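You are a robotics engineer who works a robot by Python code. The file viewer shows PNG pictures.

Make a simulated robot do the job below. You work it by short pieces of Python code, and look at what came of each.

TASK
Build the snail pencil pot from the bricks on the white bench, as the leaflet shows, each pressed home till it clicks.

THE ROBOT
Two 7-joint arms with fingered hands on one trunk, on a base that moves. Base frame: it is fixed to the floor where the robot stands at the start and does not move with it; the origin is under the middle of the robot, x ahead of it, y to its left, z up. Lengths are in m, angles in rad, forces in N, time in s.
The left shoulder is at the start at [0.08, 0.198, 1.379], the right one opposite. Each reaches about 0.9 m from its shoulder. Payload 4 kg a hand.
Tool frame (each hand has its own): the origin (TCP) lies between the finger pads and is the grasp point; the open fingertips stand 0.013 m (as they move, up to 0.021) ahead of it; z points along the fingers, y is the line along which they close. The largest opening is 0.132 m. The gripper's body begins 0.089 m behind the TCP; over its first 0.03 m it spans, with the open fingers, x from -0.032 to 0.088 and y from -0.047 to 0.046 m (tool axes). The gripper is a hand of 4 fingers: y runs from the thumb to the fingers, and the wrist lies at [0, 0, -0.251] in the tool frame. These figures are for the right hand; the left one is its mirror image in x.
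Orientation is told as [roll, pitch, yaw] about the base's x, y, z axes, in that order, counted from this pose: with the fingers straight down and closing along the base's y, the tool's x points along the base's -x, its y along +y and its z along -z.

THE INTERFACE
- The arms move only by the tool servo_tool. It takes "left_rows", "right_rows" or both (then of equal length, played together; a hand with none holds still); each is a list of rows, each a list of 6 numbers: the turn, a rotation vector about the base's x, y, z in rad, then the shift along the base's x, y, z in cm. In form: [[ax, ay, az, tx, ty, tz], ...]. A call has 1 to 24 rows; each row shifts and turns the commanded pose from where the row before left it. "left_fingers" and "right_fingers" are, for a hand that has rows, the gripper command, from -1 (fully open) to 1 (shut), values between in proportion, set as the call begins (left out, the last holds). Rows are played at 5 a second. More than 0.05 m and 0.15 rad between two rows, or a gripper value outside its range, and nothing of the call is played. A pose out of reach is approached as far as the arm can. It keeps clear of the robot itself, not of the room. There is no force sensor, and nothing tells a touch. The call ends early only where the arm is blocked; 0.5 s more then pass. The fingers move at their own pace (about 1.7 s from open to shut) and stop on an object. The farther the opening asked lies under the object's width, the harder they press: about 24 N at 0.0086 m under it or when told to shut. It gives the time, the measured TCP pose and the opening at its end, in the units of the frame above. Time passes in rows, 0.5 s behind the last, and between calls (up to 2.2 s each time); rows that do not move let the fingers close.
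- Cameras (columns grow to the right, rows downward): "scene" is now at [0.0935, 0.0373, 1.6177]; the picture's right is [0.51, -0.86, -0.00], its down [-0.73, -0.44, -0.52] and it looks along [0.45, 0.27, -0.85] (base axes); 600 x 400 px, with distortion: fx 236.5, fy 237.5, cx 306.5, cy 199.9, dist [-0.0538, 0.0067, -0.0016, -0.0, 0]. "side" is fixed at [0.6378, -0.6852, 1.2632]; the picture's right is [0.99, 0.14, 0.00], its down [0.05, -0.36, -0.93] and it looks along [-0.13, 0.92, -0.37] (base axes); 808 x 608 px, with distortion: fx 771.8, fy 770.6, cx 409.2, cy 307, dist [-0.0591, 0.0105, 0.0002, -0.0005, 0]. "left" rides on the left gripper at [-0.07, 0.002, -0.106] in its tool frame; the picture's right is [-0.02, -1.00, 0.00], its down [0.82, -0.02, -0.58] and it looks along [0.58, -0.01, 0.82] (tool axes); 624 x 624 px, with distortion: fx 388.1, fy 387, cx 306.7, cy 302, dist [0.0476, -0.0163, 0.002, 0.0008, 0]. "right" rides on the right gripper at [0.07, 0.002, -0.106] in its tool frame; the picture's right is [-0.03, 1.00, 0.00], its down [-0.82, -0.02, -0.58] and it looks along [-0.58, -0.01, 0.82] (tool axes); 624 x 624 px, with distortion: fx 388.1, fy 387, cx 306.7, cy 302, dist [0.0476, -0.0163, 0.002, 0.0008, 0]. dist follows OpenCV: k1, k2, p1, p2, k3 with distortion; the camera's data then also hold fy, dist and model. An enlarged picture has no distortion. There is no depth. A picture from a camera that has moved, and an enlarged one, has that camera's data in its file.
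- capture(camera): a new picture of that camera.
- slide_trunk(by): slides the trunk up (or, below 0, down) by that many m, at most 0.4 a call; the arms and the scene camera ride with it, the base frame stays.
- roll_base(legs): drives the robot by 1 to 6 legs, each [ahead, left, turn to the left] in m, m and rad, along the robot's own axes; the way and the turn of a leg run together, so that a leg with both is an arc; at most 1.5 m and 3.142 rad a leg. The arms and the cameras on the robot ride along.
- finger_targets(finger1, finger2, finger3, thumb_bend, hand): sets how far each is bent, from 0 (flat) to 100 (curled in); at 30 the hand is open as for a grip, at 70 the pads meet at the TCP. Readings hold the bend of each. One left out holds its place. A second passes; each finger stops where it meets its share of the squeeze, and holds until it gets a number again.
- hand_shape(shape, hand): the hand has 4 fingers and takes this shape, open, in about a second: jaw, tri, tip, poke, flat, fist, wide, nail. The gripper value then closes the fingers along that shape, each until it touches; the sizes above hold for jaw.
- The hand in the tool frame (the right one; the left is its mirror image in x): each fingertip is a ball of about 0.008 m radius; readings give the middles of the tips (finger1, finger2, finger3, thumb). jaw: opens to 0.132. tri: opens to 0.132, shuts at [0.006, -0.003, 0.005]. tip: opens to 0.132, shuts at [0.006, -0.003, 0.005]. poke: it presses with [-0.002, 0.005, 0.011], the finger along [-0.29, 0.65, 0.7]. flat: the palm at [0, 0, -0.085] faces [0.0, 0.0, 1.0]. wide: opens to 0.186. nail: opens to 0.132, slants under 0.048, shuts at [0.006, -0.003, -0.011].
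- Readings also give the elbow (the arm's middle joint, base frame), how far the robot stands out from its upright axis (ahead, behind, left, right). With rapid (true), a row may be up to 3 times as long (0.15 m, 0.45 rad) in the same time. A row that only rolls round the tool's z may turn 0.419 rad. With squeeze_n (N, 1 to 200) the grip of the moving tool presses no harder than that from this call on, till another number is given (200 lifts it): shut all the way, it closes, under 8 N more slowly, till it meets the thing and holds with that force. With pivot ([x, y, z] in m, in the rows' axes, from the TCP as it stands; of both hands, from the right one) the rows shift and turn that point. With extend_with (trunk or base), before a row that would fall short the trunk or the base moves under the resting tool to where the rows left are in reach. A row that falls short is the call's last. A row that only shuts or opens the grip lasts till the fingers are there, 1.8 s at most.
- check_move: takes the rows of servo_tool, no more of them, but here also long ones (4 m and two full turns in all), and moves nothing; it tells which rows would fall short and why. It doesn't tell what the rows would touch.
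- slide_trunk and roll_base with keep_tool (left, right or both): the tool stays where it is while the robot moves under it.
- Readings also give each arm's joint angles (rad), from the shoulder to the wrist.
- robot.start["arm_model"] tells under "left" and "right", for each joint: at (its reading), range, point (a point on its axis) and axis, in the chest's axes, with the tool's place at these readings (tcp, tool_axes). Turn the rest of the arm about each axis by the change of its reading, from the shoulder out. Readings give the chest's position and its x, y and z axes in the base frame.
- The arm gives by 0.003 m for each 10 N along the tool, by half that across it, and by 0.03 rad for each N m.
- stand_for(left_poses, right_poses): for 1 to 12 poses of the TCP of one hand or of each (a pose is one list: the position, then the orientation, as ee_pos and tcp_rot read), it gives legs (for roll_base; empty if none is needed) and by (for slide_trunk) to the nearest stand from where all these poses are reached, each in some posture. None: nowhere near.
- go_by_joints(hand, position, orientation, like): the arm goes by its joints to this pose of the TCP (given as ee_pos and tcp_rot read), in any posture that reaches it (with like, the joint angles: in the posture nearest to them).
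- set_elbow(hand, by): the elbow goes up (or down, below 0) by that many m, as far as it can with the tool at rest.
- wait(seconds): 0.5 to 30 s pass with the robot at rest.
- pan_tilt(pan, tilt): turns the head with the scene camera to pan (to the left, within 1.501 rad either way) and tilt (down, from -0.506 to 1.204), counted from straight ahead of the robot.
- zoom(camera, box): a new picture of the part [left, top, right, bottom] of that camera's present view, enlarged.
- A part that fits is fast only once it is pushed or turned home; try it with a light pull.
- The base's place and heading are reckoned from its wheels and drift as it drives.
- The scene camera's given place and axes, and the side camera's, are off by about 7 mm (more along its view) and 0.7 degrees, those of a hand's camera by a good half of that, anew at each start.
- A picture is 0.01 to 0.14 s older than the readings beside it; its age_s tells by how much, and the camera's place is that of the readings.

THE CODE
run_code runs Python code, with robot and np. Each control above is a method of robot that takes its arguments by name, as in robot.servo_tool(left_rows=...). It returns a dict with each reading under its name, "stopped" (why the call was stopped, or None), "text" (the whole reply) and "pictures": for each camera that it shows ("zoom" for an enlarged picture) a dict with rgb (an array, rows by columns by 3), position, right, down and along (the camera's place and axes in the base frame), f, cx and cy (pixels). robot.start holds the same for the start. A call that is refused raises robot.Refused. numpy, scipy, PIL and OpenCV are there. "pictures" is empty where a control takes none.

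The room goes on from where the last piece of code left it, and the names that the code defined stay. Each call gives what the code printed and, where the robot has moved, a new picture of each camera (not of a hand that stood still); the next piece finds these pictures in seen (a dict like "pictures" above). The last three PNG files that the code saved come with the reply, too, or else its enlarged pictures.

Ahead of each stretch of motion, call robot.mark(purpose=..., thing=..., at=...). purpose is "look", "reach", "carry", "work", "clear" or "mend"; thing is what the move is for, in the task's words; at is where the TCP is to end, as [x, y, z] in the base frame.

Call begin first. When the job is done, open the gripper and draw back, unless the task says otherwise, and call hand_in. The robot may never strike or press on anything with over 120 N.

Request:
begin()

```text
The code runs in /workdir/runs/start0.
time: 0.0
left_ee_pos: [0.3946, 0.234, 1.0021]
left_tcp_rot: [0.001, 0.0, 0.001]
left_opening: 0.1317
left_shape: jaw
left_bend: [30.0, 30.0, 30.0, 30.0]
left_fingertips: [[-0.0175, 0.074, 0.0048], [0.0169, 0.0739, 0.0046], [0.0185, -0.0741, 0.0044], [-0.0185, -0.0741, 0.005]]
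left_joint angles: [0.115, -0.82, 1.593, 1.19, 1.04, -2.573, 2.496]
left_elbow: [0.1024, 0.2003, 1.171]
right_ee_pos: [0.3048, -0.087, 1.0009]
right_tcp_rot: [0.0, 0.0, 0.0]
right_opening: 0.1318
right_shape: jaw
right_bend: [30.0, 30.0, 30.0, 30.0]
right_fingertips: [[0.0177, 0.0743, 0.005], [-0.0185, 0.074, 0.0046], [-0.0178, -0.0736, 0.0052], [0.0183, -0.0742, 0.0053]]
right_joint angles: [-0.452, -0.956, 1.368, 1.644, 1.868, 2.838, 0.749]
right_elbow: [0.0457, -0.2131, 1.141]
trunk travel left (down, up): [-0.788, 0.052]
robot x, y, heading: [-0.0014, -0.0027, 0.002]
stands out: [0.489, 0.275, 0.318, 0.333]
chest position: [0.0012, 0.0008, 1.3783]
chest axes: [[1.0, 0.0, -0.0008], [0.0, 1.0, -0.0002], [0.0008, 0.0002, 1.0]]
head pan, tilt: [0.538, 1.025]
at 0 s; pictures: scene, right, left, side
```

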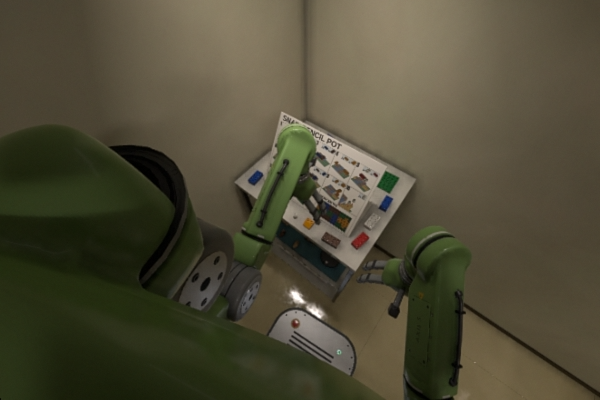

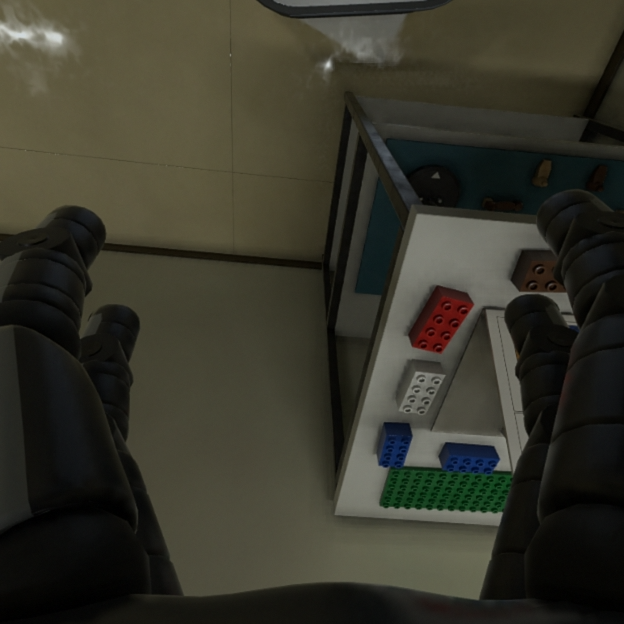

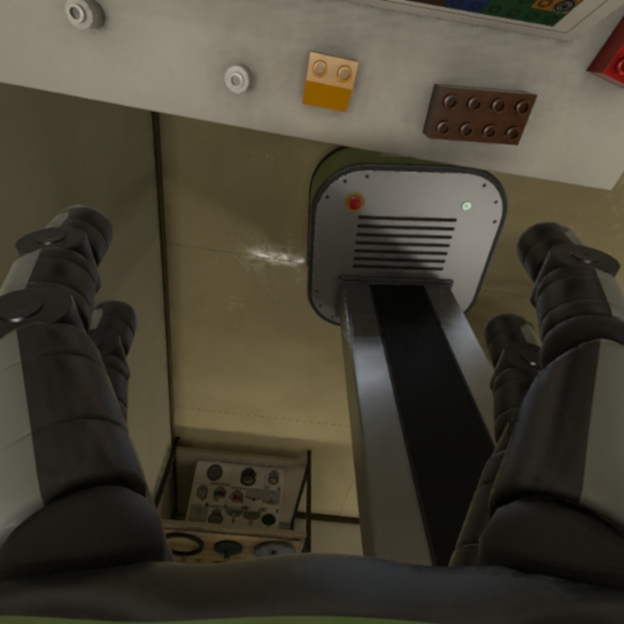

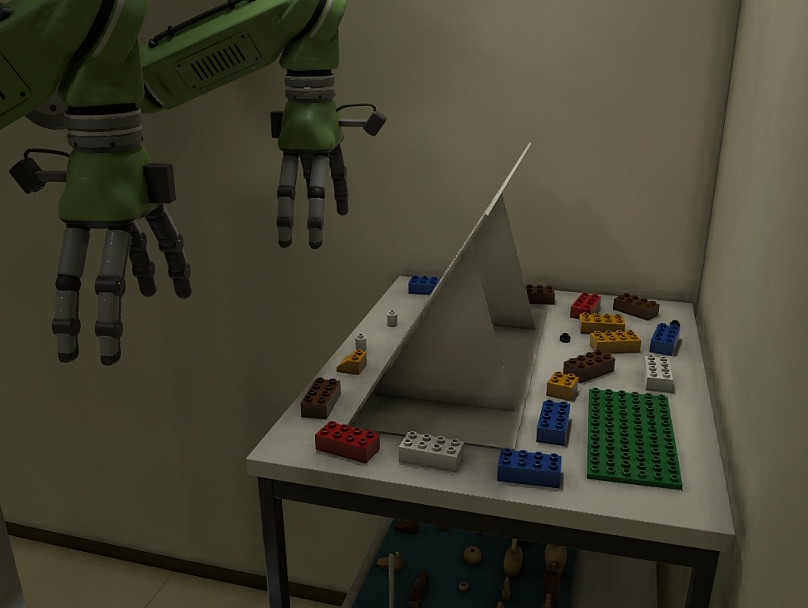

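```python
import json
print({k:(v if k not in('pictures','text') else None) for k,v in robot.start.items()})
r=robot.zoom(camera="scene", box=[260,100,420,260])
print({k:v for k,v in r['pictures']['zoom'].items() if k!='rgb'}, r['pictures']['zoom']['rgb'].shape)
r2=robot.zoom(camera="side", box=[240,250,740,550])
print(r2['pictures']['zoom']['rgb'].shape)
```

```text
{'stopped': None, 'text': None, 'time': 0.0, 'left_ee_pos': [0.3946, 0.234, 1.0021], 'left_tcp_rot': [0.001, 0.0, 0.001], 'left_opening': 0.1317, 'left_shape': 'jaw', 'left_bend': [30.0, 30.0, 30.0, 30.0], 'left_fingertips': [[-0.0175, 0.074, 0.0048], [0.0169, 0.0739, 0.0046], [0.0185, -0.0741, 0.0044], [-0.0185, -0.0741, 0.005]], 'left_joint angles': [0.115, -0.82, 1.593, 1.19, 1.04, -2.573, 2.496], 'left_elbow': [0.1024, 0.2003, 1.171], 'right_ee_pos': [0.3048, -0.087, 1.0009], 'right_tcp_rot': [0.0, 0.0, 0.0], 'right_opening': 0.1318, 'right_shape': 'jaw', 'right_bend': [30.0, 30.0, 30.0, 30.0], 'right_fingertips': [[0.0177, 0.0743, 0.005], [-0.0185, 0.074, 0.0046], [-0.0178, -0.0736, 0.0052], [0.0183, -0.0742, 0.0053]], 'right_joint angles': [-0.452, -0.956, 1.368, 1.644, 1.868, 2.838, 0.749], 'right_elbow': [0.0457, -0.2131, 1.141], 'trunk travel left (down, up)': [-0.788, 0.052], 'robot x, y, heading': [-0.0014, -0.0027, 0.002], 'stands out': [0.489, 0.275, 0.318, 0.333], 'chest position': [0.0012, 0.0008, 1.3783], 'chest axes': [[1.0, 0.0, -0.0008], [0.0, 1.0, -0.0002], [0.0008, 0.0002, 1.0]], 'head pan, tilt': [0.538, 1.025], 'pictures': None, 'arm_model': {'left': {'at': [0.11572, -0.821, 1.59349, 1.19119, 1.03987, -2.57192, 2.4953], 'range': [[-1.8675, 1.8675], [-1.15192, 2.16421], [-0.45379, 1.65806], [0.03491, 2.56563], [-2.86234, 2.86234], [-2.86234, 2.86234], [-3.00197, 3.00197]], 'point': [[0.0788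, 0.1973, 0.1003], [0.0789, 0.1973, 0.0002], [-0.0431, 0.1831, -0.1143], [0.099, 0.1997, -0.2093], [0.2023, 0.2117, -0.2052], [0.3927, 0.2338, -0.1256], [0.3928, 0.2339, -0.1956]], 'axis': [[-0.0008, -0.0002, 1.0], [0.1154, -0.9933, -0.0001], [0.1154, -0.9933, -0.0001], [0.1154, -0.9933, -0.0001], [-0.9174, -0.1065, -0.3835], [-0.6927, -0.5218, 0.4978], [-0.0022, -0.0015, 1.0]], 'slides': [False, False, False, False, False, False, False], 'tcp': [0.3932, 0.2341, -0.3769], 'tool_axes': [[-1.0, 0.0007, -0.0022], [0.0007, 1.0, 0.0015], [0.0022, 0.0015, -1.0]]}, 'right': {'at': [-0.45187, -0.95714, 1.36816, 1.64427, 1.86715, 2.83878, 0.74822], 'range': [[-1.8675, 1.8675], [-1.15192, 2.16421], [-0.45379, 1.65806], [0.03491, 2.56563], [-2.86234, 2.86234], [-2.86234, 2.86234], [-3.00197, 3.00197]], 'point': [[0.0788, -0.1978, 0.1002], [0.0789, -0.1978, 0.0002], [-0.0446, -0.2577, -0.0967], [0.0456, -0.2139, -0.2361], [0.1385, -0.1689, -0.2224], [0.3036, -0.0887, -0.1257], [0.3036, -0.0887, -0.1957]], 'axis': [[0.0008, 0.0002, -1.0], [0.4366, -0.8996, 0.0002], [0.4366, -0.8996, 0.0002], [0.4366, -0.8996, 0.0002], [0.7957, 0.3863, 0.4665], [0.6352, 0.5893, -0.4993], [0.001, 0.0005, -1.0]], 'slides': [False, False, False, False, False, False, False], 'tcp': [0.3038, -0.0886, -0.377], 'tool_axes': [[-1.0, 0.0, -0.0009], [0.0, 1.0, 0.0005], [0.001, 0.0005, -1.0]]}}}
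{'position': array([0.0935, 0.0373, 1.6177]), 'right': array([ 5.117e-01, -8.592e-01, -3.000e-04]), 'down': array([-0.7347, -0.4374, -0.5186]), 'along': array([ 0.4455,  0.2656, -0.855 ]), 'f': 576.3, 'cx': 216.0, 'cy': 247.0, 'age_s': 0.117} (396, 600, 3)
(609, 808, 3)
at 0 s; pictures: 002_zoom.png, 003_zoom.png
```

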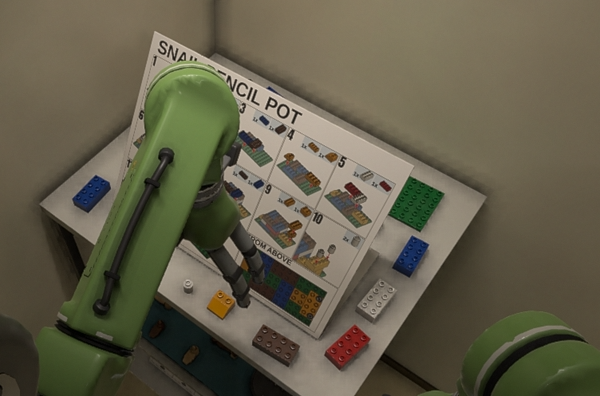

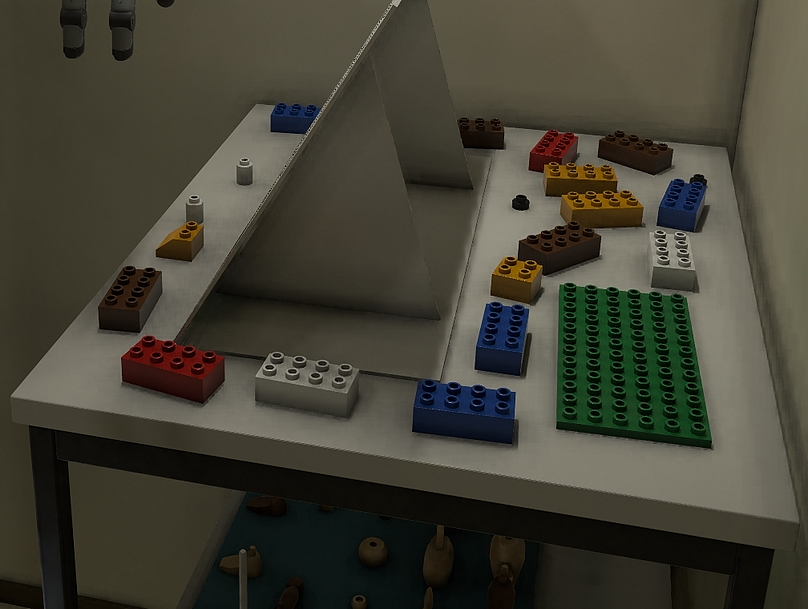

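```python
import cv2
from PIL import Image
def show(imgs,name,scale=1):
    if isinstance(imgs,list): imgs=np.concatenate(imgs,1)
    im=Image.fromarray(imgs)
    if scale!=1: im=im.resize((int(im.width*scale),int(im.height*scale)),Image.LANCZOS)
    im.save(name)
r=robot.zoom(camera="scene", box=[310,130,390,200])
a=r['pictures']['zoom']; print({k:v for k,v in a.items() if k!='rgb'},a['rgb'].shape)
r=robot.zoom(camera="scene", box=[305,175,375,240])
a=r['pictures']['zoom']; print({k:v for k,v in a.items() if k!='rgb'},a['rgb'].shape)
for c,p in robot.start['pictures'].items(): print(c,{k:v for k,v in p.items() if k!='rgb'})
```

```text
{'position': array([0.0935, 0.0373, 1.6177]), 'right': array([ 5.117e-01, -8.592e-01, -3.000e-04]), 'down': array([-0.7347, -0.4374, -0.5186]), 'along': array([ 0.4455,  0.2656, -0.855 ]), 'f': 1328.0, 'cx': 53.3, 'cy': 394.6, 'age_s': 0.117} (396, 600, 3)
{'position': array([0.0935, 0.0373, 1.6177]), 'right': array([ 5.117e-01, -8.592e-01, -3.000e-04]), 'down': array([-0.7347, -0.4374, -0.5186]), 'along': array([ 0.4455,  0.2656, -0.855 ]), 'f': 1435.5, 'cx': 95.4, 'cy': 151.1, 'age_s': 0.117} (396, 600, 3)
scene {'position': array([0.0935, 0.0373, 1.6177]), 'right': array([ 5.117e-01, -8.592e-01, -3.000e-04]), 'down': array([-0.7347, -0.4374, -0.5186]), 'along': array([ 0.4455,  0.2656, -0.855 ]), 'f': 236.5, 'cx': 306.5, 'cy': 199.9, 'fy': 237.5, 'dist': array([-0.0538,  0.0067, -0.0016, -0.    ,  0.    ]), 'model': 'radial', 'age_s': 0.117}
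right {'position': array([ 0.2366, -0.0856,  1.107 ]), 'right': array([0.0264, 0.9997, 0.001 ]), 'down': array([ 0.8159, -0.0221,  0.5776]), 'along': array([ 0.5775, -0.0144, -0.8163]), 'f': 388.1, 'cx': 306.7, 'cy': 302.0, 'fy': 387.0, 'dist': array([ 0.0476, -0.0163,  0.002 ,  0.0008,  0.    ]), 'model': 'radial', 'age_s': 0.097}
left {'position': array([0.4632, 0.2357, 1.1067]), 'right': array([ 0.0257, -0.9997, -0.0015]), 'down': array([-0.816 , -0.0218,  0.5776]), 'along': array([-0.5774, -0.0136, -0.8163]), 'f': 388.1, 'cx': 306.7, 'cy': 302.0, 'fy': 387.0, 'dist': array([ 0.0476, -0.0163,  0.002 ,  0.0008,  0.    ]), 'model': 'radial', 'age_s': 0.108}
side {'position': array([ 0.6378, -0.6852,  1.2632]), 'right': array([0.9907, 0.1359, 0.    ]), 'down': array([ 0.05  , -0.3643, -0.93  ]), 'along': array([-0.1264,  0.9213, -0.3677]), 'f': 771.8, 'cx': 409.2, 'cy': 307.0, 'fy': 770.6, 'dist': array([-0.0591,  0.0105,  0.0002, -0.0005,  0.    ]), 'model': 'radial', 'age_s': 0.105}
at 0 s; pictures: 004_zoom.png, 005_zoom.png
```

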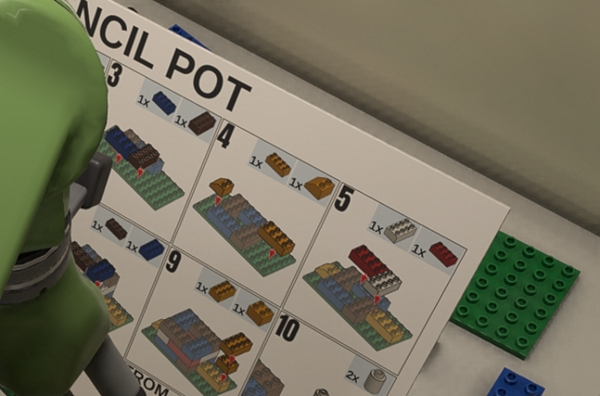

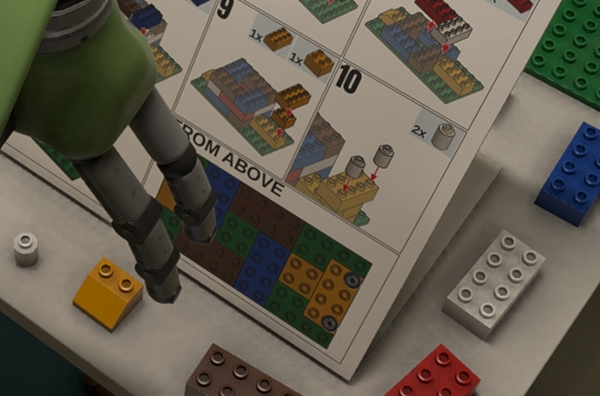

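```python
def ray(p,u,v):
    fy=p.get('fy',p['f'])
    if 'dist' in p and p['dist'] is not None:
        K=np.array([[p['f'],0,p['cx']],[0,fy,p['cy']],[0,0,1.]])
        x,y=cv2.undistortPointsIter(np.array([[[u,v]]],float),K,np.array(p['dist'],float),None,None,(3,50,1e-9))[0,0]
    else:
        x=(u-p['cx'])/p['f'];y=(v-p['cy'])/fy
    d=x*np.array(p['right'])+y*np.array(p['down'])+np.array(p['along'])
    return np.array(p['position'],float),d/np.linalg.norm(d)
def proj(p,X):
    X=np.atleast_2d(X).astype(float)-p['position']
    c=np.stack([X@p['right'],X@p['down'],X@p['along']],1)
    x=c[:,0]/c[:,2];y=c[:,1]/c[:,2]
    fy=p.get('fy',p['f'])
    if 'dist' in p and p['dist'] is not None:
        k1,k2,p1,p2,k3=p['dist'];r2=x*x+y*y;rad=1+k1*r2+k2*r2**2+k3*r2**3
        x,y=x*rad+2*p1*x*y+p2*(r2+2*x*x), y*rad+p1*(r2+2*y*y)+2*p2*x*y
    return np.stack([p['f']*x+p['cx'],fy*y+p['cy']],1)
def tri(*rays):
    A=np.zeros((3,3));b=np.zeros(3)
    for o,d in rays:
        M=np.eye(3)-np.outer(d,d);A+=M;b+=M@o
    X=np.linalg.solve(A,b)
    return X,[round(float(np.linalg.norm(np.cross(X-o,d))),4) for o,d in rays]
def onz(p,u,v,z):
    o,d=ray(p,u,v);return o+d*(z-o[2])/d[2]
np.set_printoptions(precision=4,suppress=True,linewidth=150)
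P0=robot.start['pictures']
sc=robot.zoom(camera="scene", box=[260,100,420,260])['pictures']['zoom']
sd=P0['side'];rt=P0['right'];lf=P0['left']
print('near right corner',tri(ray(sd,248,459),ray(rt,413,207),ray(lf,613,190)))
print('far right corner',tri(ray(sd,734,534),ray(rt,336,514),ray(sc,486,197)))
print('near left',tri(ray(sd,400,276),ray(sc,40,203)))
print('far left',tri(ray(sd,695,303),ray(sc,215,54)))
print('leaflet top right',tri(ray(sd,485,215),ray(sc,414,164)))
print('leaflet top left',tri(ray(sd,531,143),ray(sc,155,31)))
print('leaflet bot right',tri(ray(sd,350,423),ray(sc,314,337),ray(rt,485,308)))
print('plate',tri(ray(sd,682,483),ray(rt,381,505),ray(sc,444,194)))
```

```text
near right corner (array([ 0.3632, -0.0019,  0.8028]), [0.0043, 0.0038, 0.0024])
far right corner (array([ 0.8588, -0.0598,  0.7972]), [0.0038, 0.0037, 0.0061])
near left (array([0.4415, 0.5989, 0.8065]), [0.0043, 0.0043])
far left (array([0.9375, 0.5398, 0.7991]), [0.01, 0.01])
leaflet top right (array([0.6098, 0.0613, 1.0661]), [0.0018, 0.0018])
leaflet top left (array([0.6569, 0.475 , 1.067 ]), [0.0055, 0.0055])
leaflet bot right (array([0.4604, 0.0812, 0.8055]), [0.0036, 0.004, 0.0026])
plate (array([0.8205, 0.0063, 0.8052]), [0.0051, 0.0027, 0.0063])
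at 0 s; pictures: 006_zoom.png
```

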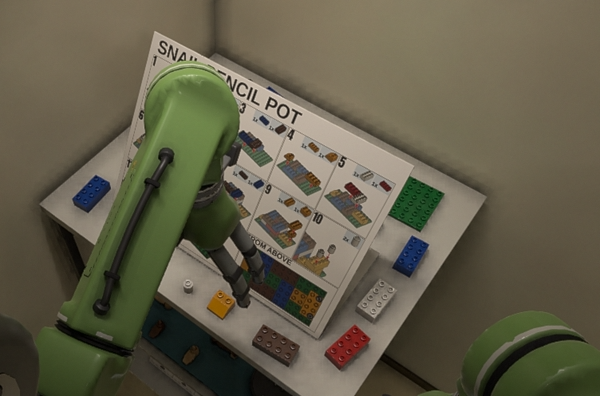

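```python
s0=P0['scene']
for uv in [(470,303),(598,386)]: print('wall far',onz(s0,*uv,0))
for uv in [(110,250),(320,267)]: print('wall far',onz(rt,*uv,0))
for uv in [(160,115),(175,435)]: print('wall left',onz(lf,*uv,0))
for uv in [(305,518),(358,522)]: print('wall back',onz(lf,*uv,0))
z1=robot.zoom(camera="side", box=[510,270,710,420])['pictures']['zoom']
z2=robot.zoom(camera="side", box=[480,370,720,520])['pictures']['zoom']
z3=robot.zoom(camera="side", box=[280,260,500,480])['pictures']['zoom']
```

```text
wall far [ 0.8073 -0.7773  0.    ]
wall far [ 0.7155 -1.5582  0.    ]
wall far [ 0.8004 -0.7211  0.    ]
wall far [ 0.8798 -0.0578  0.    ]
wall left [0.2634 0.611  0.    ]
wall left [-1.0782  0.7979  0.    ]
wall back [-1.8115  0.1891  0.    ]
wall back [-1.8451 -0.1129  0.    ]
at 0 s; pictures: 007_zoom.png, 008_zoom.png, 009_zoom.png
```

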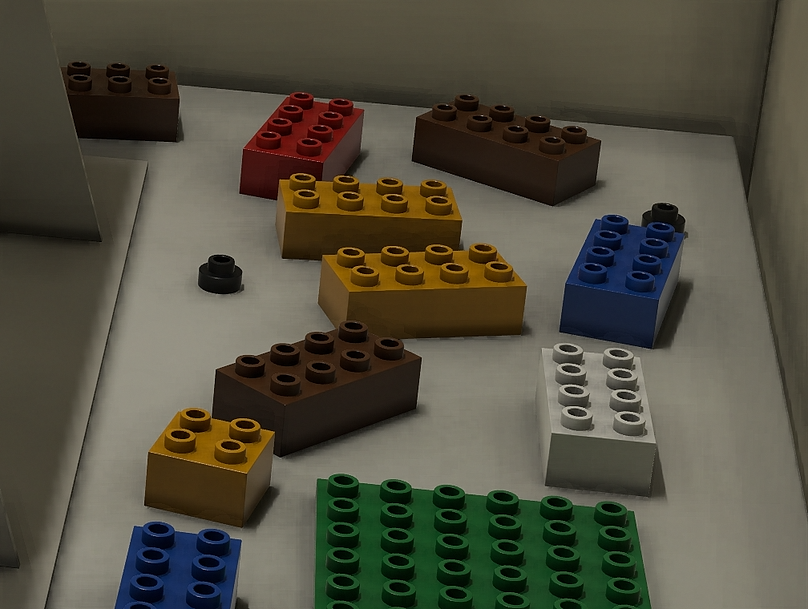

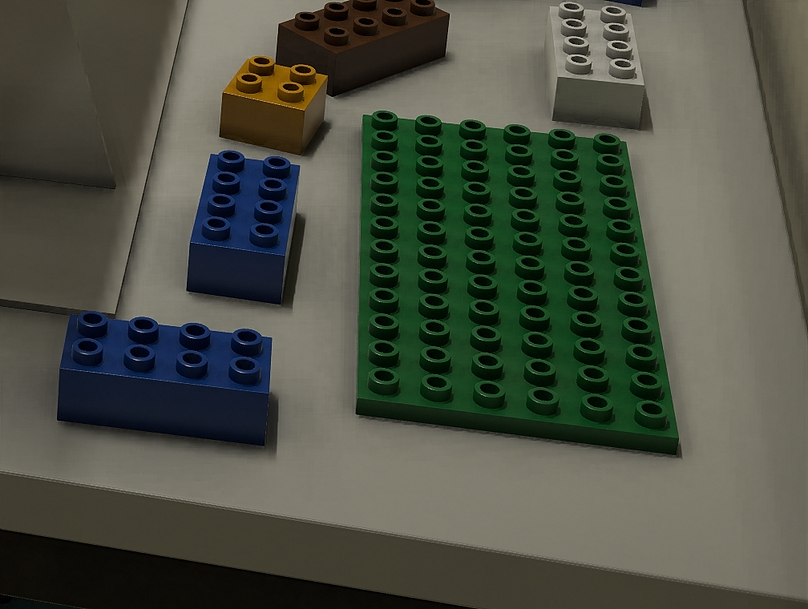

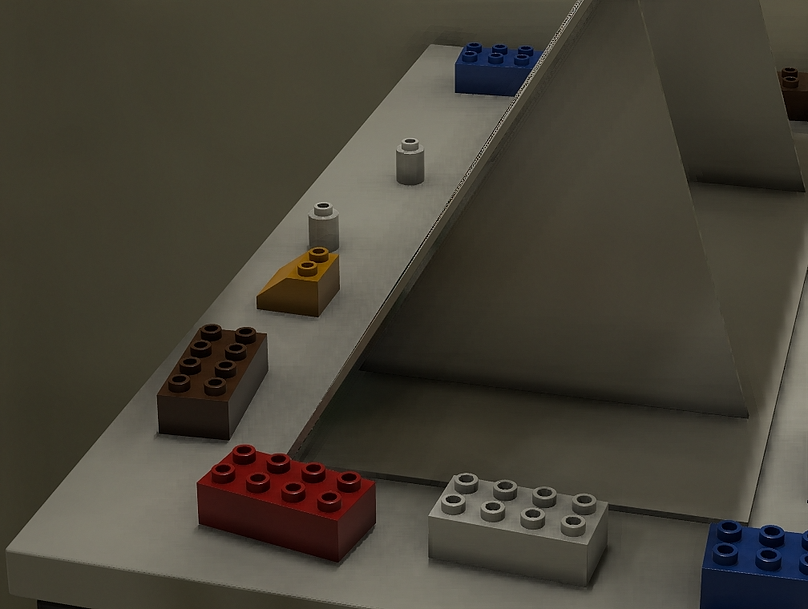

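```python
O=np.array([0.363,-0.002]);th0=-0.118
U=np.array([np.cos(th0),np.sin(th0)]);V=np.array([-np.sin(th0),np.cos(th0)])
def uv(X): return np.array([(X[:2]-O)@U,(X[:2]-O)@V])
def xy(u,v): return O+u*U+v*V
ZT=0.803
for n,p,px in [('brownFarL',z1,(100,75)),('redFar',z1,(305,122)),('brownFarR',z1,(508,123)),('yel a',z1,(370,195)),('yel b',z1,(422,264)),('blueFar',z1,(624,249)),('brownMid',z1,(320,358)),('whiteFar',z1,(597,388)),('yel2x2',z1,(212,434)),('blueMid',z2,(244,196)),('blueNear',z2,(167,344)),('blueLeft',z3,(505,53)),('round1',z3,(410,142)),('round2',z3,(323,207)),('slope',z3,(313,260)),('brownFront',z3,(212,357)),('redNear',z3,(285,475)),('whiteNear',z3,(518,504))]:
    X=onz(p,*px,ZT+0.0237);print(n,X,uv(X))
for n,p,px in [('black1',z1,(221,259)),('black2',z1,(665,208))]:
    X=onz(p,*px,ZT+0.011);print(n,X,uv(X))
for px in [(384,116),(607,140),(383,376),(650,408)]:
    X=onz(z2,*px,ZT+0.011);print('plate',X,uv(X))
for p,px in [(z2,(117,313)),(z1,(147,162)),(z3,(290,457)),(z3,(748,415)),(z1,(102,240))]:
    X=onz(p,*px,ZT);print('stand',X,uv(X))
print('leaf top',uv(np.array([0.6098,0.0613])),uv(np.array([0.6569,0.475])))
print('wall',uv(np.array([0.8004,-0.7211])),uv(np.array([0.8798,-0.0578])),uv(np.array([0.2634,0.611])),uv(np.array([-1.078,0.7979])))
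print('side cam',uv(sd['position']),'robot',uv(np.zeros(3)))
for z in (0.25,0.3,0.35):
  print(z,[onz(lf,*px,z)[:2] for px in [(410,163),(308,250),(507,220),(330,325)]],[onz(s0,*px,z)[:2] for px in [(322,318),(272,325),(355,365)]])
zb=robot.zoom(camera="left", box=[280,120,540,380])
```

```text
brownFarL [0.6811 0.5217 0.8267] [0.2543 0.5575]
redFar [0.7609 0.478  0.8267] [0.3386 0.5235]
brownFarR [0.8404 0.4878 0.8267] [0.4164 0.5426]
yel a [0.7791 0.4039 0.8267] [0.3654 0.452 ]
yel b [0.7912 0.3408 0.8267] [0.3849 0.3908]
blueFar [0.8643 0.3643 0.8267] [0.4547 0.4228]
brownMid [0.7492 0.257  0.8267] [0.353  0.3027]
whiteFar [0.8362 0.2462 0.8267] [0.4407 0.3021]
yel2x2 [0.7112 0.1958 0.8267] [0.3225 0.2375]
blueMid [0.6961 0.1028 0.8267] [0.3184 0.1432]
blueNear [0.6689 0.0055 0.8267] [0.3029 0.0435]
blueLeft [0.4995 0.5399 0.8267] [0.0718 0.5542]
round1 [0.4646 0.387  0.8267] [0.0551 0.3983]
round2 [0.4344 0.2929 0.8267] [0.0362 0.3013]
slope [0.442  0.2295 0.8267] [0.0512 0.2392]
brownFront [0.4179 0.1248 0.8267] [0.0396 0.1324]
redNear [0.4708 0.0311 0.8267] [0.1032 0.0455]
whiteNear [0.5646 0.0221 0.8267] [0.1973 0.0477]
black1 [0.7234 0.3653 0.814 ] [0.3146 0.4072]
black2 [0.8931 0.4375 0.814 ] [0.4747 0.4989]
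plate [0.7523 0.1945 0.814 ] [0.3634 0.2409]
plate [0.8323 0.1863 0.814 ] [0.4439 0.2422]
plate [0.7367 0.0164 0.814 ] [0.369  0.0623]
plate [0.8164 0.0097 0.814 ] [0.4489 0.065 ]
stand [0.6542 0.0598 0.803 ] [0.2819 0.0956]
stand [0.7008 0.4866 0.803 ] [0.278  0.5249]
stand [0.4607 0.0847 0.803 ] [0.0868 0.0976]
stand [0.6527 0.1475 0.803 ] [0.2701 0.1826]
stand [0.6816 0.4032 0.803 ] [0.2687 0.4399]
leaf top [0.2376 0.0919] [0.2357 0.5083]
wall [ 0.519  -0.6626] [0.5198 0.0054] [-0.1711  0.597 ] [-1.5251  0.6247]
side cam [ 0.3533 -0.6461] robot [-0.3607 -0.0407]
0.25 [array([0.2291, 0.0098]), array([0.015 , 0.2223]), array([ 0.1042, -0.2374]), array([-0.2207,  0.1537])] [array([0.2261, 0.0219]), array([0.0635, 0.2285]), array([ 0.1228, -0.2191])]
0.3 [array([0.2428, 0.023 ]), array([0.0412, 0.2231]), array([ 0.1252, -0.2098]), array([-0.1808,  0.1585])] [array([0.2212, 0.0224]), array([0.0646, 0.2215]), array([ 0.1218, -0.2097])]
0.35 [array([0.2564, 0.0362]), array([0.0673, 0.2238]), array([ 0.1461, -0.1822]), array([-0.1408,  0.1633])] [array([0.2164, 0.023 ]), array([0.0657, 0.2145]), array([ 0.1207, -0.2004])]
at 0 s; pictures: 010_zoom.png
```

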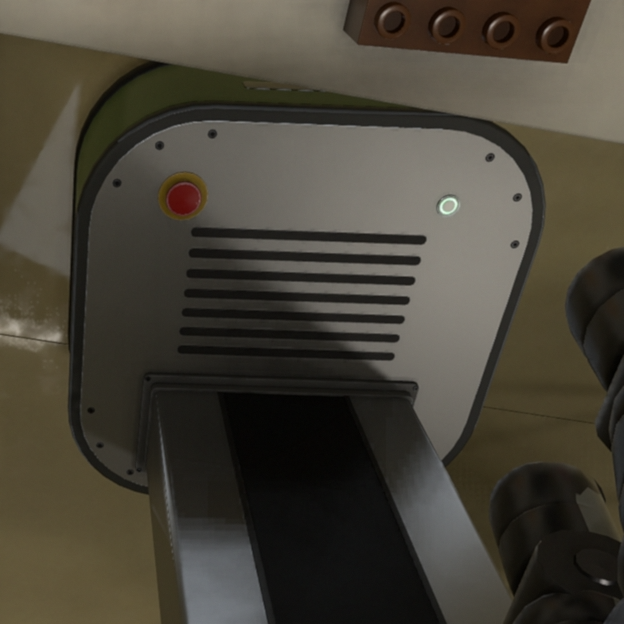

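```python
from scipy.spatial.transform import Rotation as Rot, Slerp
from scipy.optimize import least_squares
R0=np.diag([-1.,1,-1])
def rpy2R(r): return Rot.from_euler('xyz',r).as_matrix()@R0
def R2rpy(R): return Rot.from_matrix(R@R0).as_euler('xyz')
def Rz(a): return Rot.from_rotvec([0,0,a]).as_matrix()
def Ry(a): return Rot.from_rotvec([0,a,0]).as_matrix()
def Rx(a): return Rot.from_rotvec([a,0,0]).as_matrix()
last=dict(robot.start)
def upd(r):
    for k,v in r.items():
        if k!='pictures': last[k]=v
    return r
def pose(h='left',r=None):
    r=r or last
    return np.array(r[h+'_ee_pos'],float),rpy2R(r[h+'_tcp_rot'])
AM=robot.start['arm_model']
def fk(h,q):
    m=AM[h];R=np.eye(3);t=np.zeros(3);pts=[];axs=[]
    for i in range(7):
        p=np.array(m['point'][i]);a=np.array(m['axis'][i]);a=a/np.linalg.norm(a)
        pts.append(R@p+t);axs.append(R@a)
        Ri=Rot.from_rotvec(a*(q[i]-m['at'][i])).as_matrix()
        t=R@(p-Ri@p)+t;R=R@Ri
    return R@np.array(m['tcp'])+t,R@np.array(m['tool_axes']).T,np.array(pts),np.array(axs)
def rows_path(p0,R0_,wps,vmax=0.04,wmax=0.14,minrows=2,ease=True):
    """wps: list of (pos,R or rotvec-increment); smooth timing along the polyline"""
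    P=[np.array(p0,float)];Rs=[R0_];RV=[]
    for p,R in wps:
        if R is None: rv=np.zeros(3)
        elif np.shape(R)==(3,): rv=np.array(R,float)
        else: rv=Rot.from_matrix(R@Rs[-1].T).as_rotvec()
        RV.append(rv);Rs.append(Rot.from_rotvec(rv).as_matrix()@Rs[-1]);P.append(np.array(p,float))
    L=np.array([max(np.linalg.norm(P[i+1]-P[i])/vmax,np.linalg.norm(RV[i])/wmax,1e-6) for i in range(len(RV))])
    S=np.concatenate([[0],np.cumsum(L)]);T=S[-1]
    if ease and T>2:
        n=int(np.ceil(T+1.0));w=np.ones(n);w[0]=0.5;w[-1]=0.5
    else:
        n=max(minrows,int(np.ceil(T)));w=np.ones(n)
    s=np.cumsum(w)/w.sum()*T
    rows=[];pp=P[0];RR=Rs[0]
    for si in s:
        i=min(np.searchsorted(S,si-1e-9)-1,len(RV)-1);i=max(i,0);f=(si-S[i])/L[i]
        p=P[i]+f*(P[i+1]-P[i]);R=Rot.from_rotvec(RV[i]*f).as_matrix()@Rs[i]
        rows.append([float(x) for x in np.r_[Rot.from_matrix(R@RR.T).as_rotvec(),(p-pp)*100]]);pp=p;RR=R
    return rows,P[-1],Rs[-1]
p,R=pose('left')
rows,pe,Re=rows_path(p,R,[([0.30,0.41,1.0],[0,0,-np.pi+th0])],wmax=0.145)
print(len(rows))
c=robot.check_move(left_rows=rows);print(c['text'])
```

```text
24
left hand would fall short: row 2, 3, 4, 5, 6, 7, 8, 9, 10, 11, 12, 13, 14, 15, 16, 17, 18, 19, 20, 21, 22, 23, 24 (row 2: the arm would meet the robot's body; short by 0.008 m and 0.14 rad; the last pose is in reach with the trunk moved by 0.05 m; with extend_with the robot looks for a place from which the rows are in reach)
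left fingertips at the last pose, as now bent (base frame): [[0.273, 0.34, 0.994], [0.309, 0.336, 0.994], [0.326, 0.483, 0.994], [0.291, 0.487, 0.994]]
at 0 s; pictures: scene, side
```

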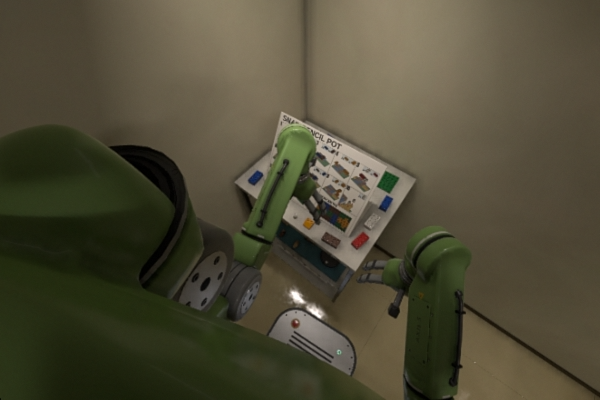

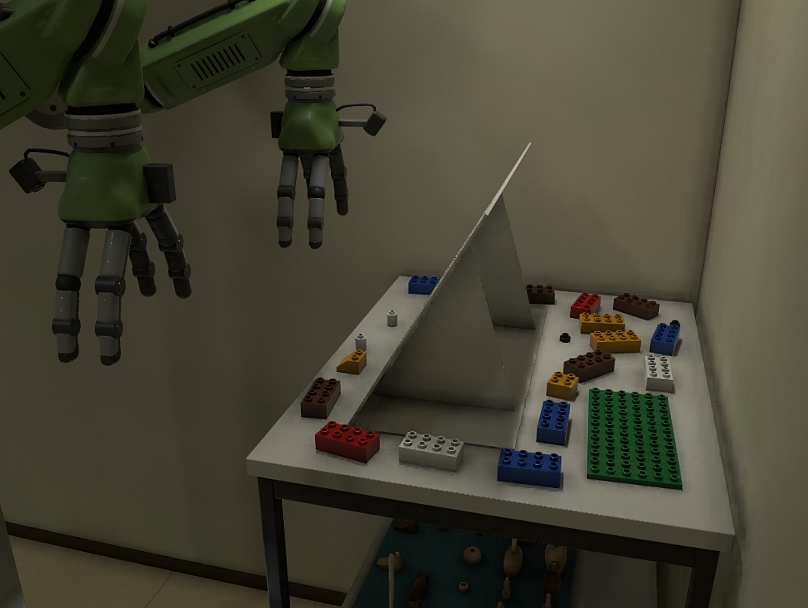

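```python
def chk(h,wps,**k):
    p,R=pose(h)
    rows,pe,Re=rows_path(p,R,wps,**k)
    c=robot.check_move(**{h+'_rows':rows[:24]});t=c['text'].split('\n')[0]
    print(len(rows),t[:600]);return c
for tgt in ([0.33,0.42,0.93],[0.33,0.42,0.9],[0.36,0.44,0.9],[0.3,0.42,0.88]):
    chk('left',[(tgt,[0,0,-np.pi+th0])],wmax=0.145)
c=chk('left',[([0.40,0.234,0.93],[0,0,-1.0]),([0.33,0.42,0.9],[0,0,-np.pi+1+th0])],wmax=0.145)
print(c.keys())
```

```text
24 every row is in reach
24 every row is in reach
24 every row is in reach
24 every row is in reach
24 every row is in reach
dict_keys(['stopped', 'text', 'every row is in reach', 'left fingertips at the last pose, as now bent (base frame)', 'pictures'])
at 0 s; pictures: scene, side
```

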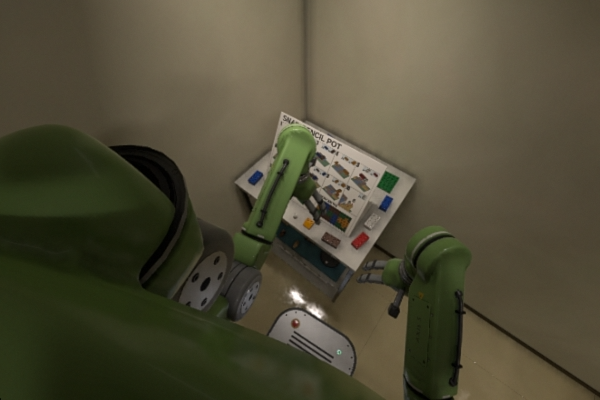

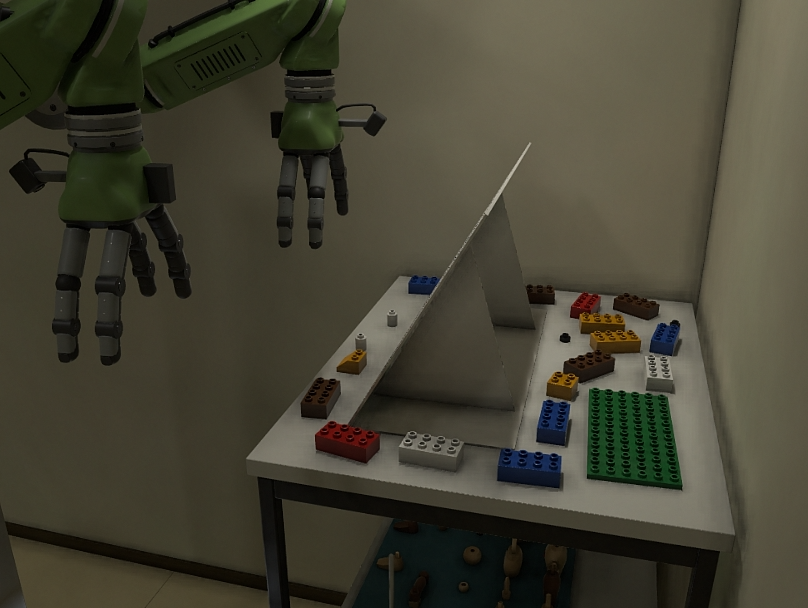

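```python
cmd={h:pose(h) for h in('left','right')}
def move(wps,h='left',fingers=None,vmax=0.04,wmax=0.145,minrows=2,ease=True,tail=0,verbose=True,**kw):
    p,R=cmd[h]
    rows,pe,Re=rows_path(p,R,wps,vmax,wmax,minrows,ease)
    rows+= [[0.]*6]*tail
    nch=int(np.ceil(len(rows)/24));per=int(np.ceil(len(rows)/nch))
    for i in range(0,len(rows),per):
        a={h+'_rows':rows[i:i+per]}
        if fingers is not None and i==0: a[h+'_fingers']=fingers
        r=upd(robot.servo_tool(**a,**kw))
        if r['stopped']:
            print('STOPPED',r['stopped']);print(r['text']);cmd[h]=pose(h);return r
    cmd[h]=(pe,Re)
    pm,Rm=pose(h)
    if verbose: print('t',r['time'],'rows',len(rows),'pos',pm,'err mm',np.round((pm-pe)*1000,1),'rot err',np.round(Rot.from_matrix(Rm@Re.T).as_rotvec(),4),'open',r[h+'_opening'],'q',r[h+'_joint angles'])
    return r
robot.mark(purpose="look",thing="the leaflet",at=[0.33,0.42,0.93])
r=move([([0.33,0.42,0.93],[0,0,-np.pi+th0])])
print(r['text'])
```

```text
STOPPED stopped in row 3 (left hand): the arm was blocked (arm near the robot's body); the commanded pose is now the measured one
time: 1.3
left_ee_pos: [0.3942, 0.2375, 0.9994]
left_tcp_rot: [0.002, 0.001, -0.059]
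left_opening: 0.1317
left_shape: jaw
left_bend: [30.0, 30.0, 30.0, 30.0]
left_fingertips: [[-0.0175, 0.074, 0.0048], [0.0169, 0.0739, 0.0046], [0.0185, -0.0741, 0.0044], [-0.0185, -0.0741, 0.005]]
left_joint angles: [0.126, -0.81, 1.574, 1.21, 1.063, -2.601, 2.452]
left_elbow: [0.1, 0.2008, 1.1641]
right_ee_pos: [0.3048, -0.0874, 1.0005]
right_tcp_rot: [0.0, 0.002, 0.0]
right_opening: 0.1318
right_shape: jaw
right_bend: [30.0, 30.0, 30.0, 30.0]
right_fingertips: [[0.0177, 0.0743, 0.005], [-0.0185, 0.074, 0.0046], [-0.0178, -0.0736, 0.0052], [0.0183, -0.0742, 0.0053]]
right_joint angles: [-0.45, -0.965, 1.384, 1.639, 1.862, 2.843, 0.742]
right_elbow: [0.0457, -0.2131, 1.141]
left joints allow a turn about the tool's z of: [5.585, -0.175]
trunk travel left (down, up): [-0.786, 0.054]
robot x, y, heading: [-0.0014, -0.0027, 0.002]
stands out: [0.489, 0.275, 0.322, 0.333]
chest position: [0.0011, -0.0002, 1.3761]
chest axes: [[1.0, 0.0, -0.0008], [0.0, 1.0, -0.0001], [0.0008, 0.0001, 1.0]]
head pan, tilt: [0.538, 1.025]
stopped in row 3 (left hand): the arm was blocked (arm near the robot's body); the commanded pose is now the measured one
time: 1.3
left_ee_pos: [0.3942, 0.2375, 0.9994]
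left_tcp_rot: [0.002, 0.001, -0.059]
left_opening: 0.1317
left_shape: jaw
left_bend: [30.0, 30.0, 30.0, 30.0]
left_fingertips: [[-0.0175, 0.074, 0.0048], [0.0169, 0.0739, 0.0046], [0.0185, -0.0741, 0.0044], [-0.0185, -0.0741, 0.005]]
left_joint angles: [0.126, -0.81, 1.574, 1.21, 1.063, -2.601, 2.452]
left_elbow: [0.1, 0.2008, 1.1641]
right_ee_pos: [0.3048, -0.0874, 1.0005]
right_tcp_rot: [0.0, 0.002, 0.0]
right_opening: 0.1318
right_shape: jaw
right_bend: [30.0, 30.0, 30.0, 30.0]
right_fingertips: [[0.0177, 0.0743, 0.005], [-0.0185, 0.074, 0.0046], [-0.0178, -0.0736, 0.0052], [0.0183, -0.0742, 0.0053]]
right_joint angles: [-0.45, -0.965, 1.384, 1.639, 1.862, 2.843, 0.742]
right_elbow: [0.0457, -0.2131, 1.141]
left joints allow a turn about the tool's z of: [5.585, -0.175]
trunk travel left (down, up): [-0.786, 0.054]
robot x, y, heading: [-0.0014, -0.0027, 0.002]
stands out: [0.489, 0.275, 0.322, 0.333]
chest position: [0.0011, -0.0002, 1.3761]
chest axes: [[1.0, 0.0, -0.0008], [0.0, 1.0, -0.0001], [0.0008, 0.0001, 1.0]]
head pan, tilt: [0.538, 1.025]
stopped in row 3 (left hand): the arm was blocked (arm near the robot's body); the commanded pose is now the measured one
at 1 s; pictures: scene, left, side
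```

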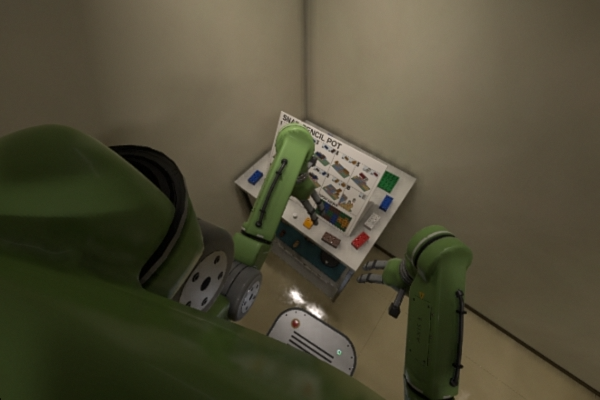

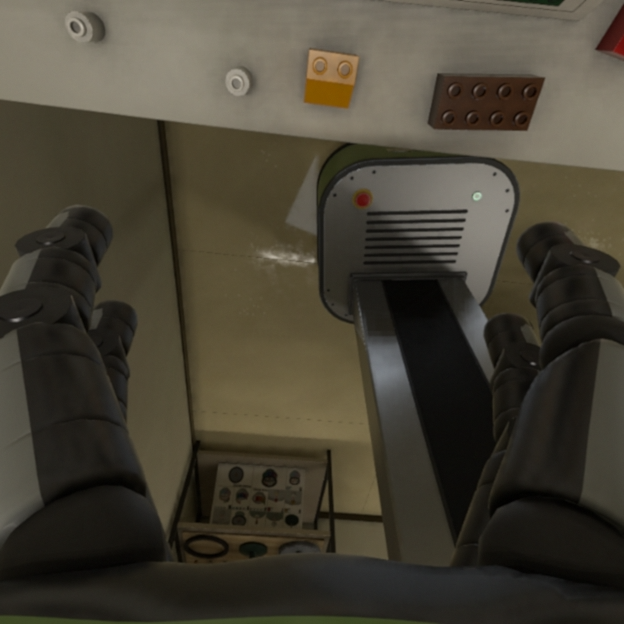

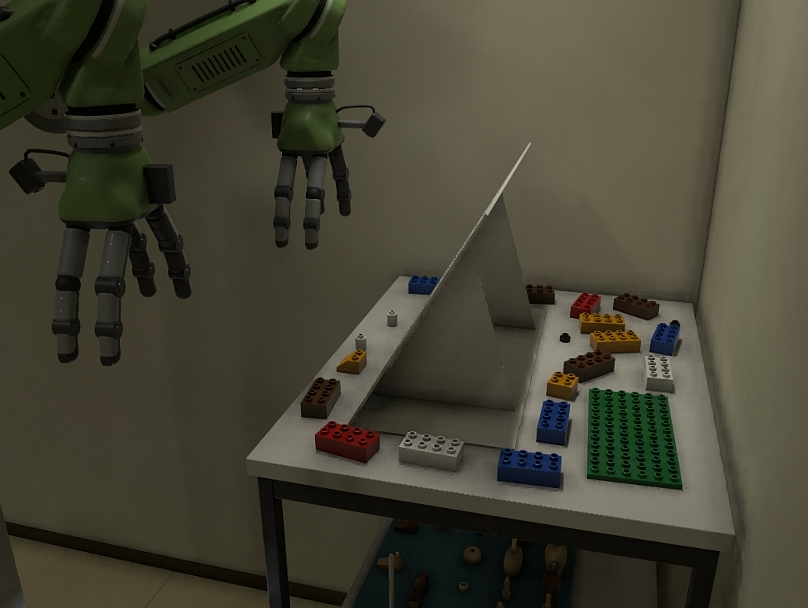

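```python
robot.mark(purpose="look",thing="the leaflet",at=[0.33,0.42,0.91])
y_now=last['left_tcp_rot'][2]
wps=[([0.40,0.237,0.925],[0,0,-0.8]),([0.33,0.42,0.91],[0,0,-np.pi+0.8+th0-y_now])]
c=chk('left',wps,wmax=0.145)
if 'every row is in reach' in c:
    r=move(wps)
```

```text
24 every row is in reach
t 7.3 rows 24 pos [0.3267 0.4195 0.9093] err mm [-3.3 -0.5 -0.7] rot err [-0.0018  0.0022  0.0054] open 0.1317 q [0.735, -0.281, 0.607, 1.681, 1.143, -2.69, -1.278]
at 7 s; pictures: scene, left, side
```

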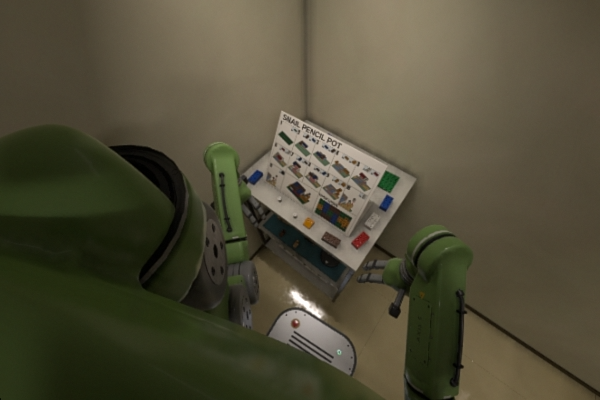

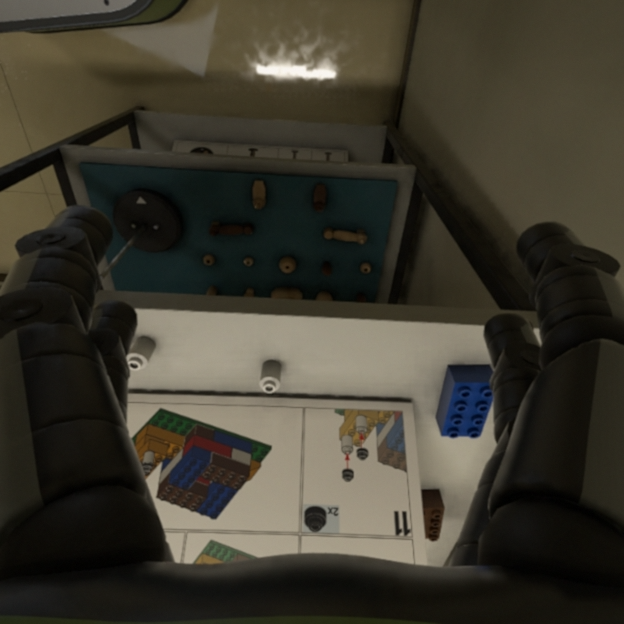

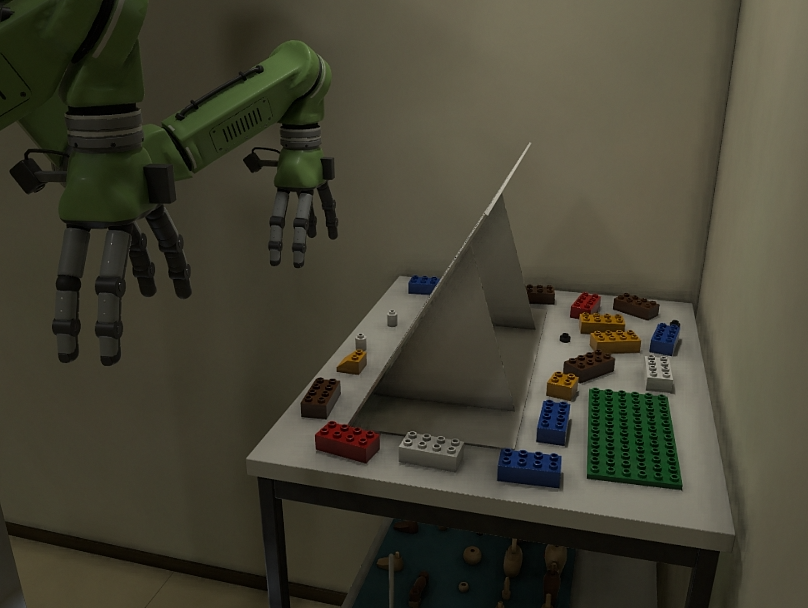

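```python
import os,glob
def zoom(cam,box): return robot.zoom(camera=cam,box=[float(b) for b in box])['pictures']['zoom']
TL=np.array([0.6569,0.475,1.067]);TR=np.array([0.6098,0.0613,1.0661]);BR=np.array([0.4604,0.0812,0.8055])
ex=(TR-TL);ey=(BR-TR)
def rect(p,a0,a1,b0,b1,ppm=4000):
    W=int((a1-a0)*np.linalg.norm(ex)*ppm);H=int((b1-b0)*np.linalg.norm(ey)*ppm)
    A,B=np.meshgrid(np.linspace(a0,a1,W),np.linspace(b0,b1,H))
    X=TL+A.reshape(-1,1)*ex+B.reshape(-1,1)*ey
    q=proj(p,X).astype(np.float32).reshape(H,W,2)
    return cv2.remap(p['rgb'],q[...,0],q[...,1],cv2.INTER_CUBIC)
sc=seen['scene']
def leafpart(a0,a1,b0,b1,ppm=4000,pad=2):
    c=proj(sc,[TL+a*ex+b*ey for a in(a0,a1) for b in(b0,b1)])
    z=zoom('scene',[*(c.min(0)-pad),*(c.max(0)+pad)]);print(z['f'])
    return rect(z,a0,a1,b0,b1,ppm)
def bright(a,g=1.5): return np.clip(a.astype(float)*g,0,255).astype(np.uint8)
full=leafpart(-0.03,1.03,-0.03,1.03,2500)
show(bright(full,1.4),'leaf_full.png')
A=leafpart(-0.02,0.43,0.08,0.72,5500);show(bright(A,1.4),'leaf_a.png')
B=leafpart(0.38,0.82,0.08,0.72,5500);show(bright(B,1.4),'leaf_b.png')
```

```text
671.8
1264.4
1218.0
at 7 s; pictures: leaf_full.png, leaf_a.png, leaf_b.png
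```

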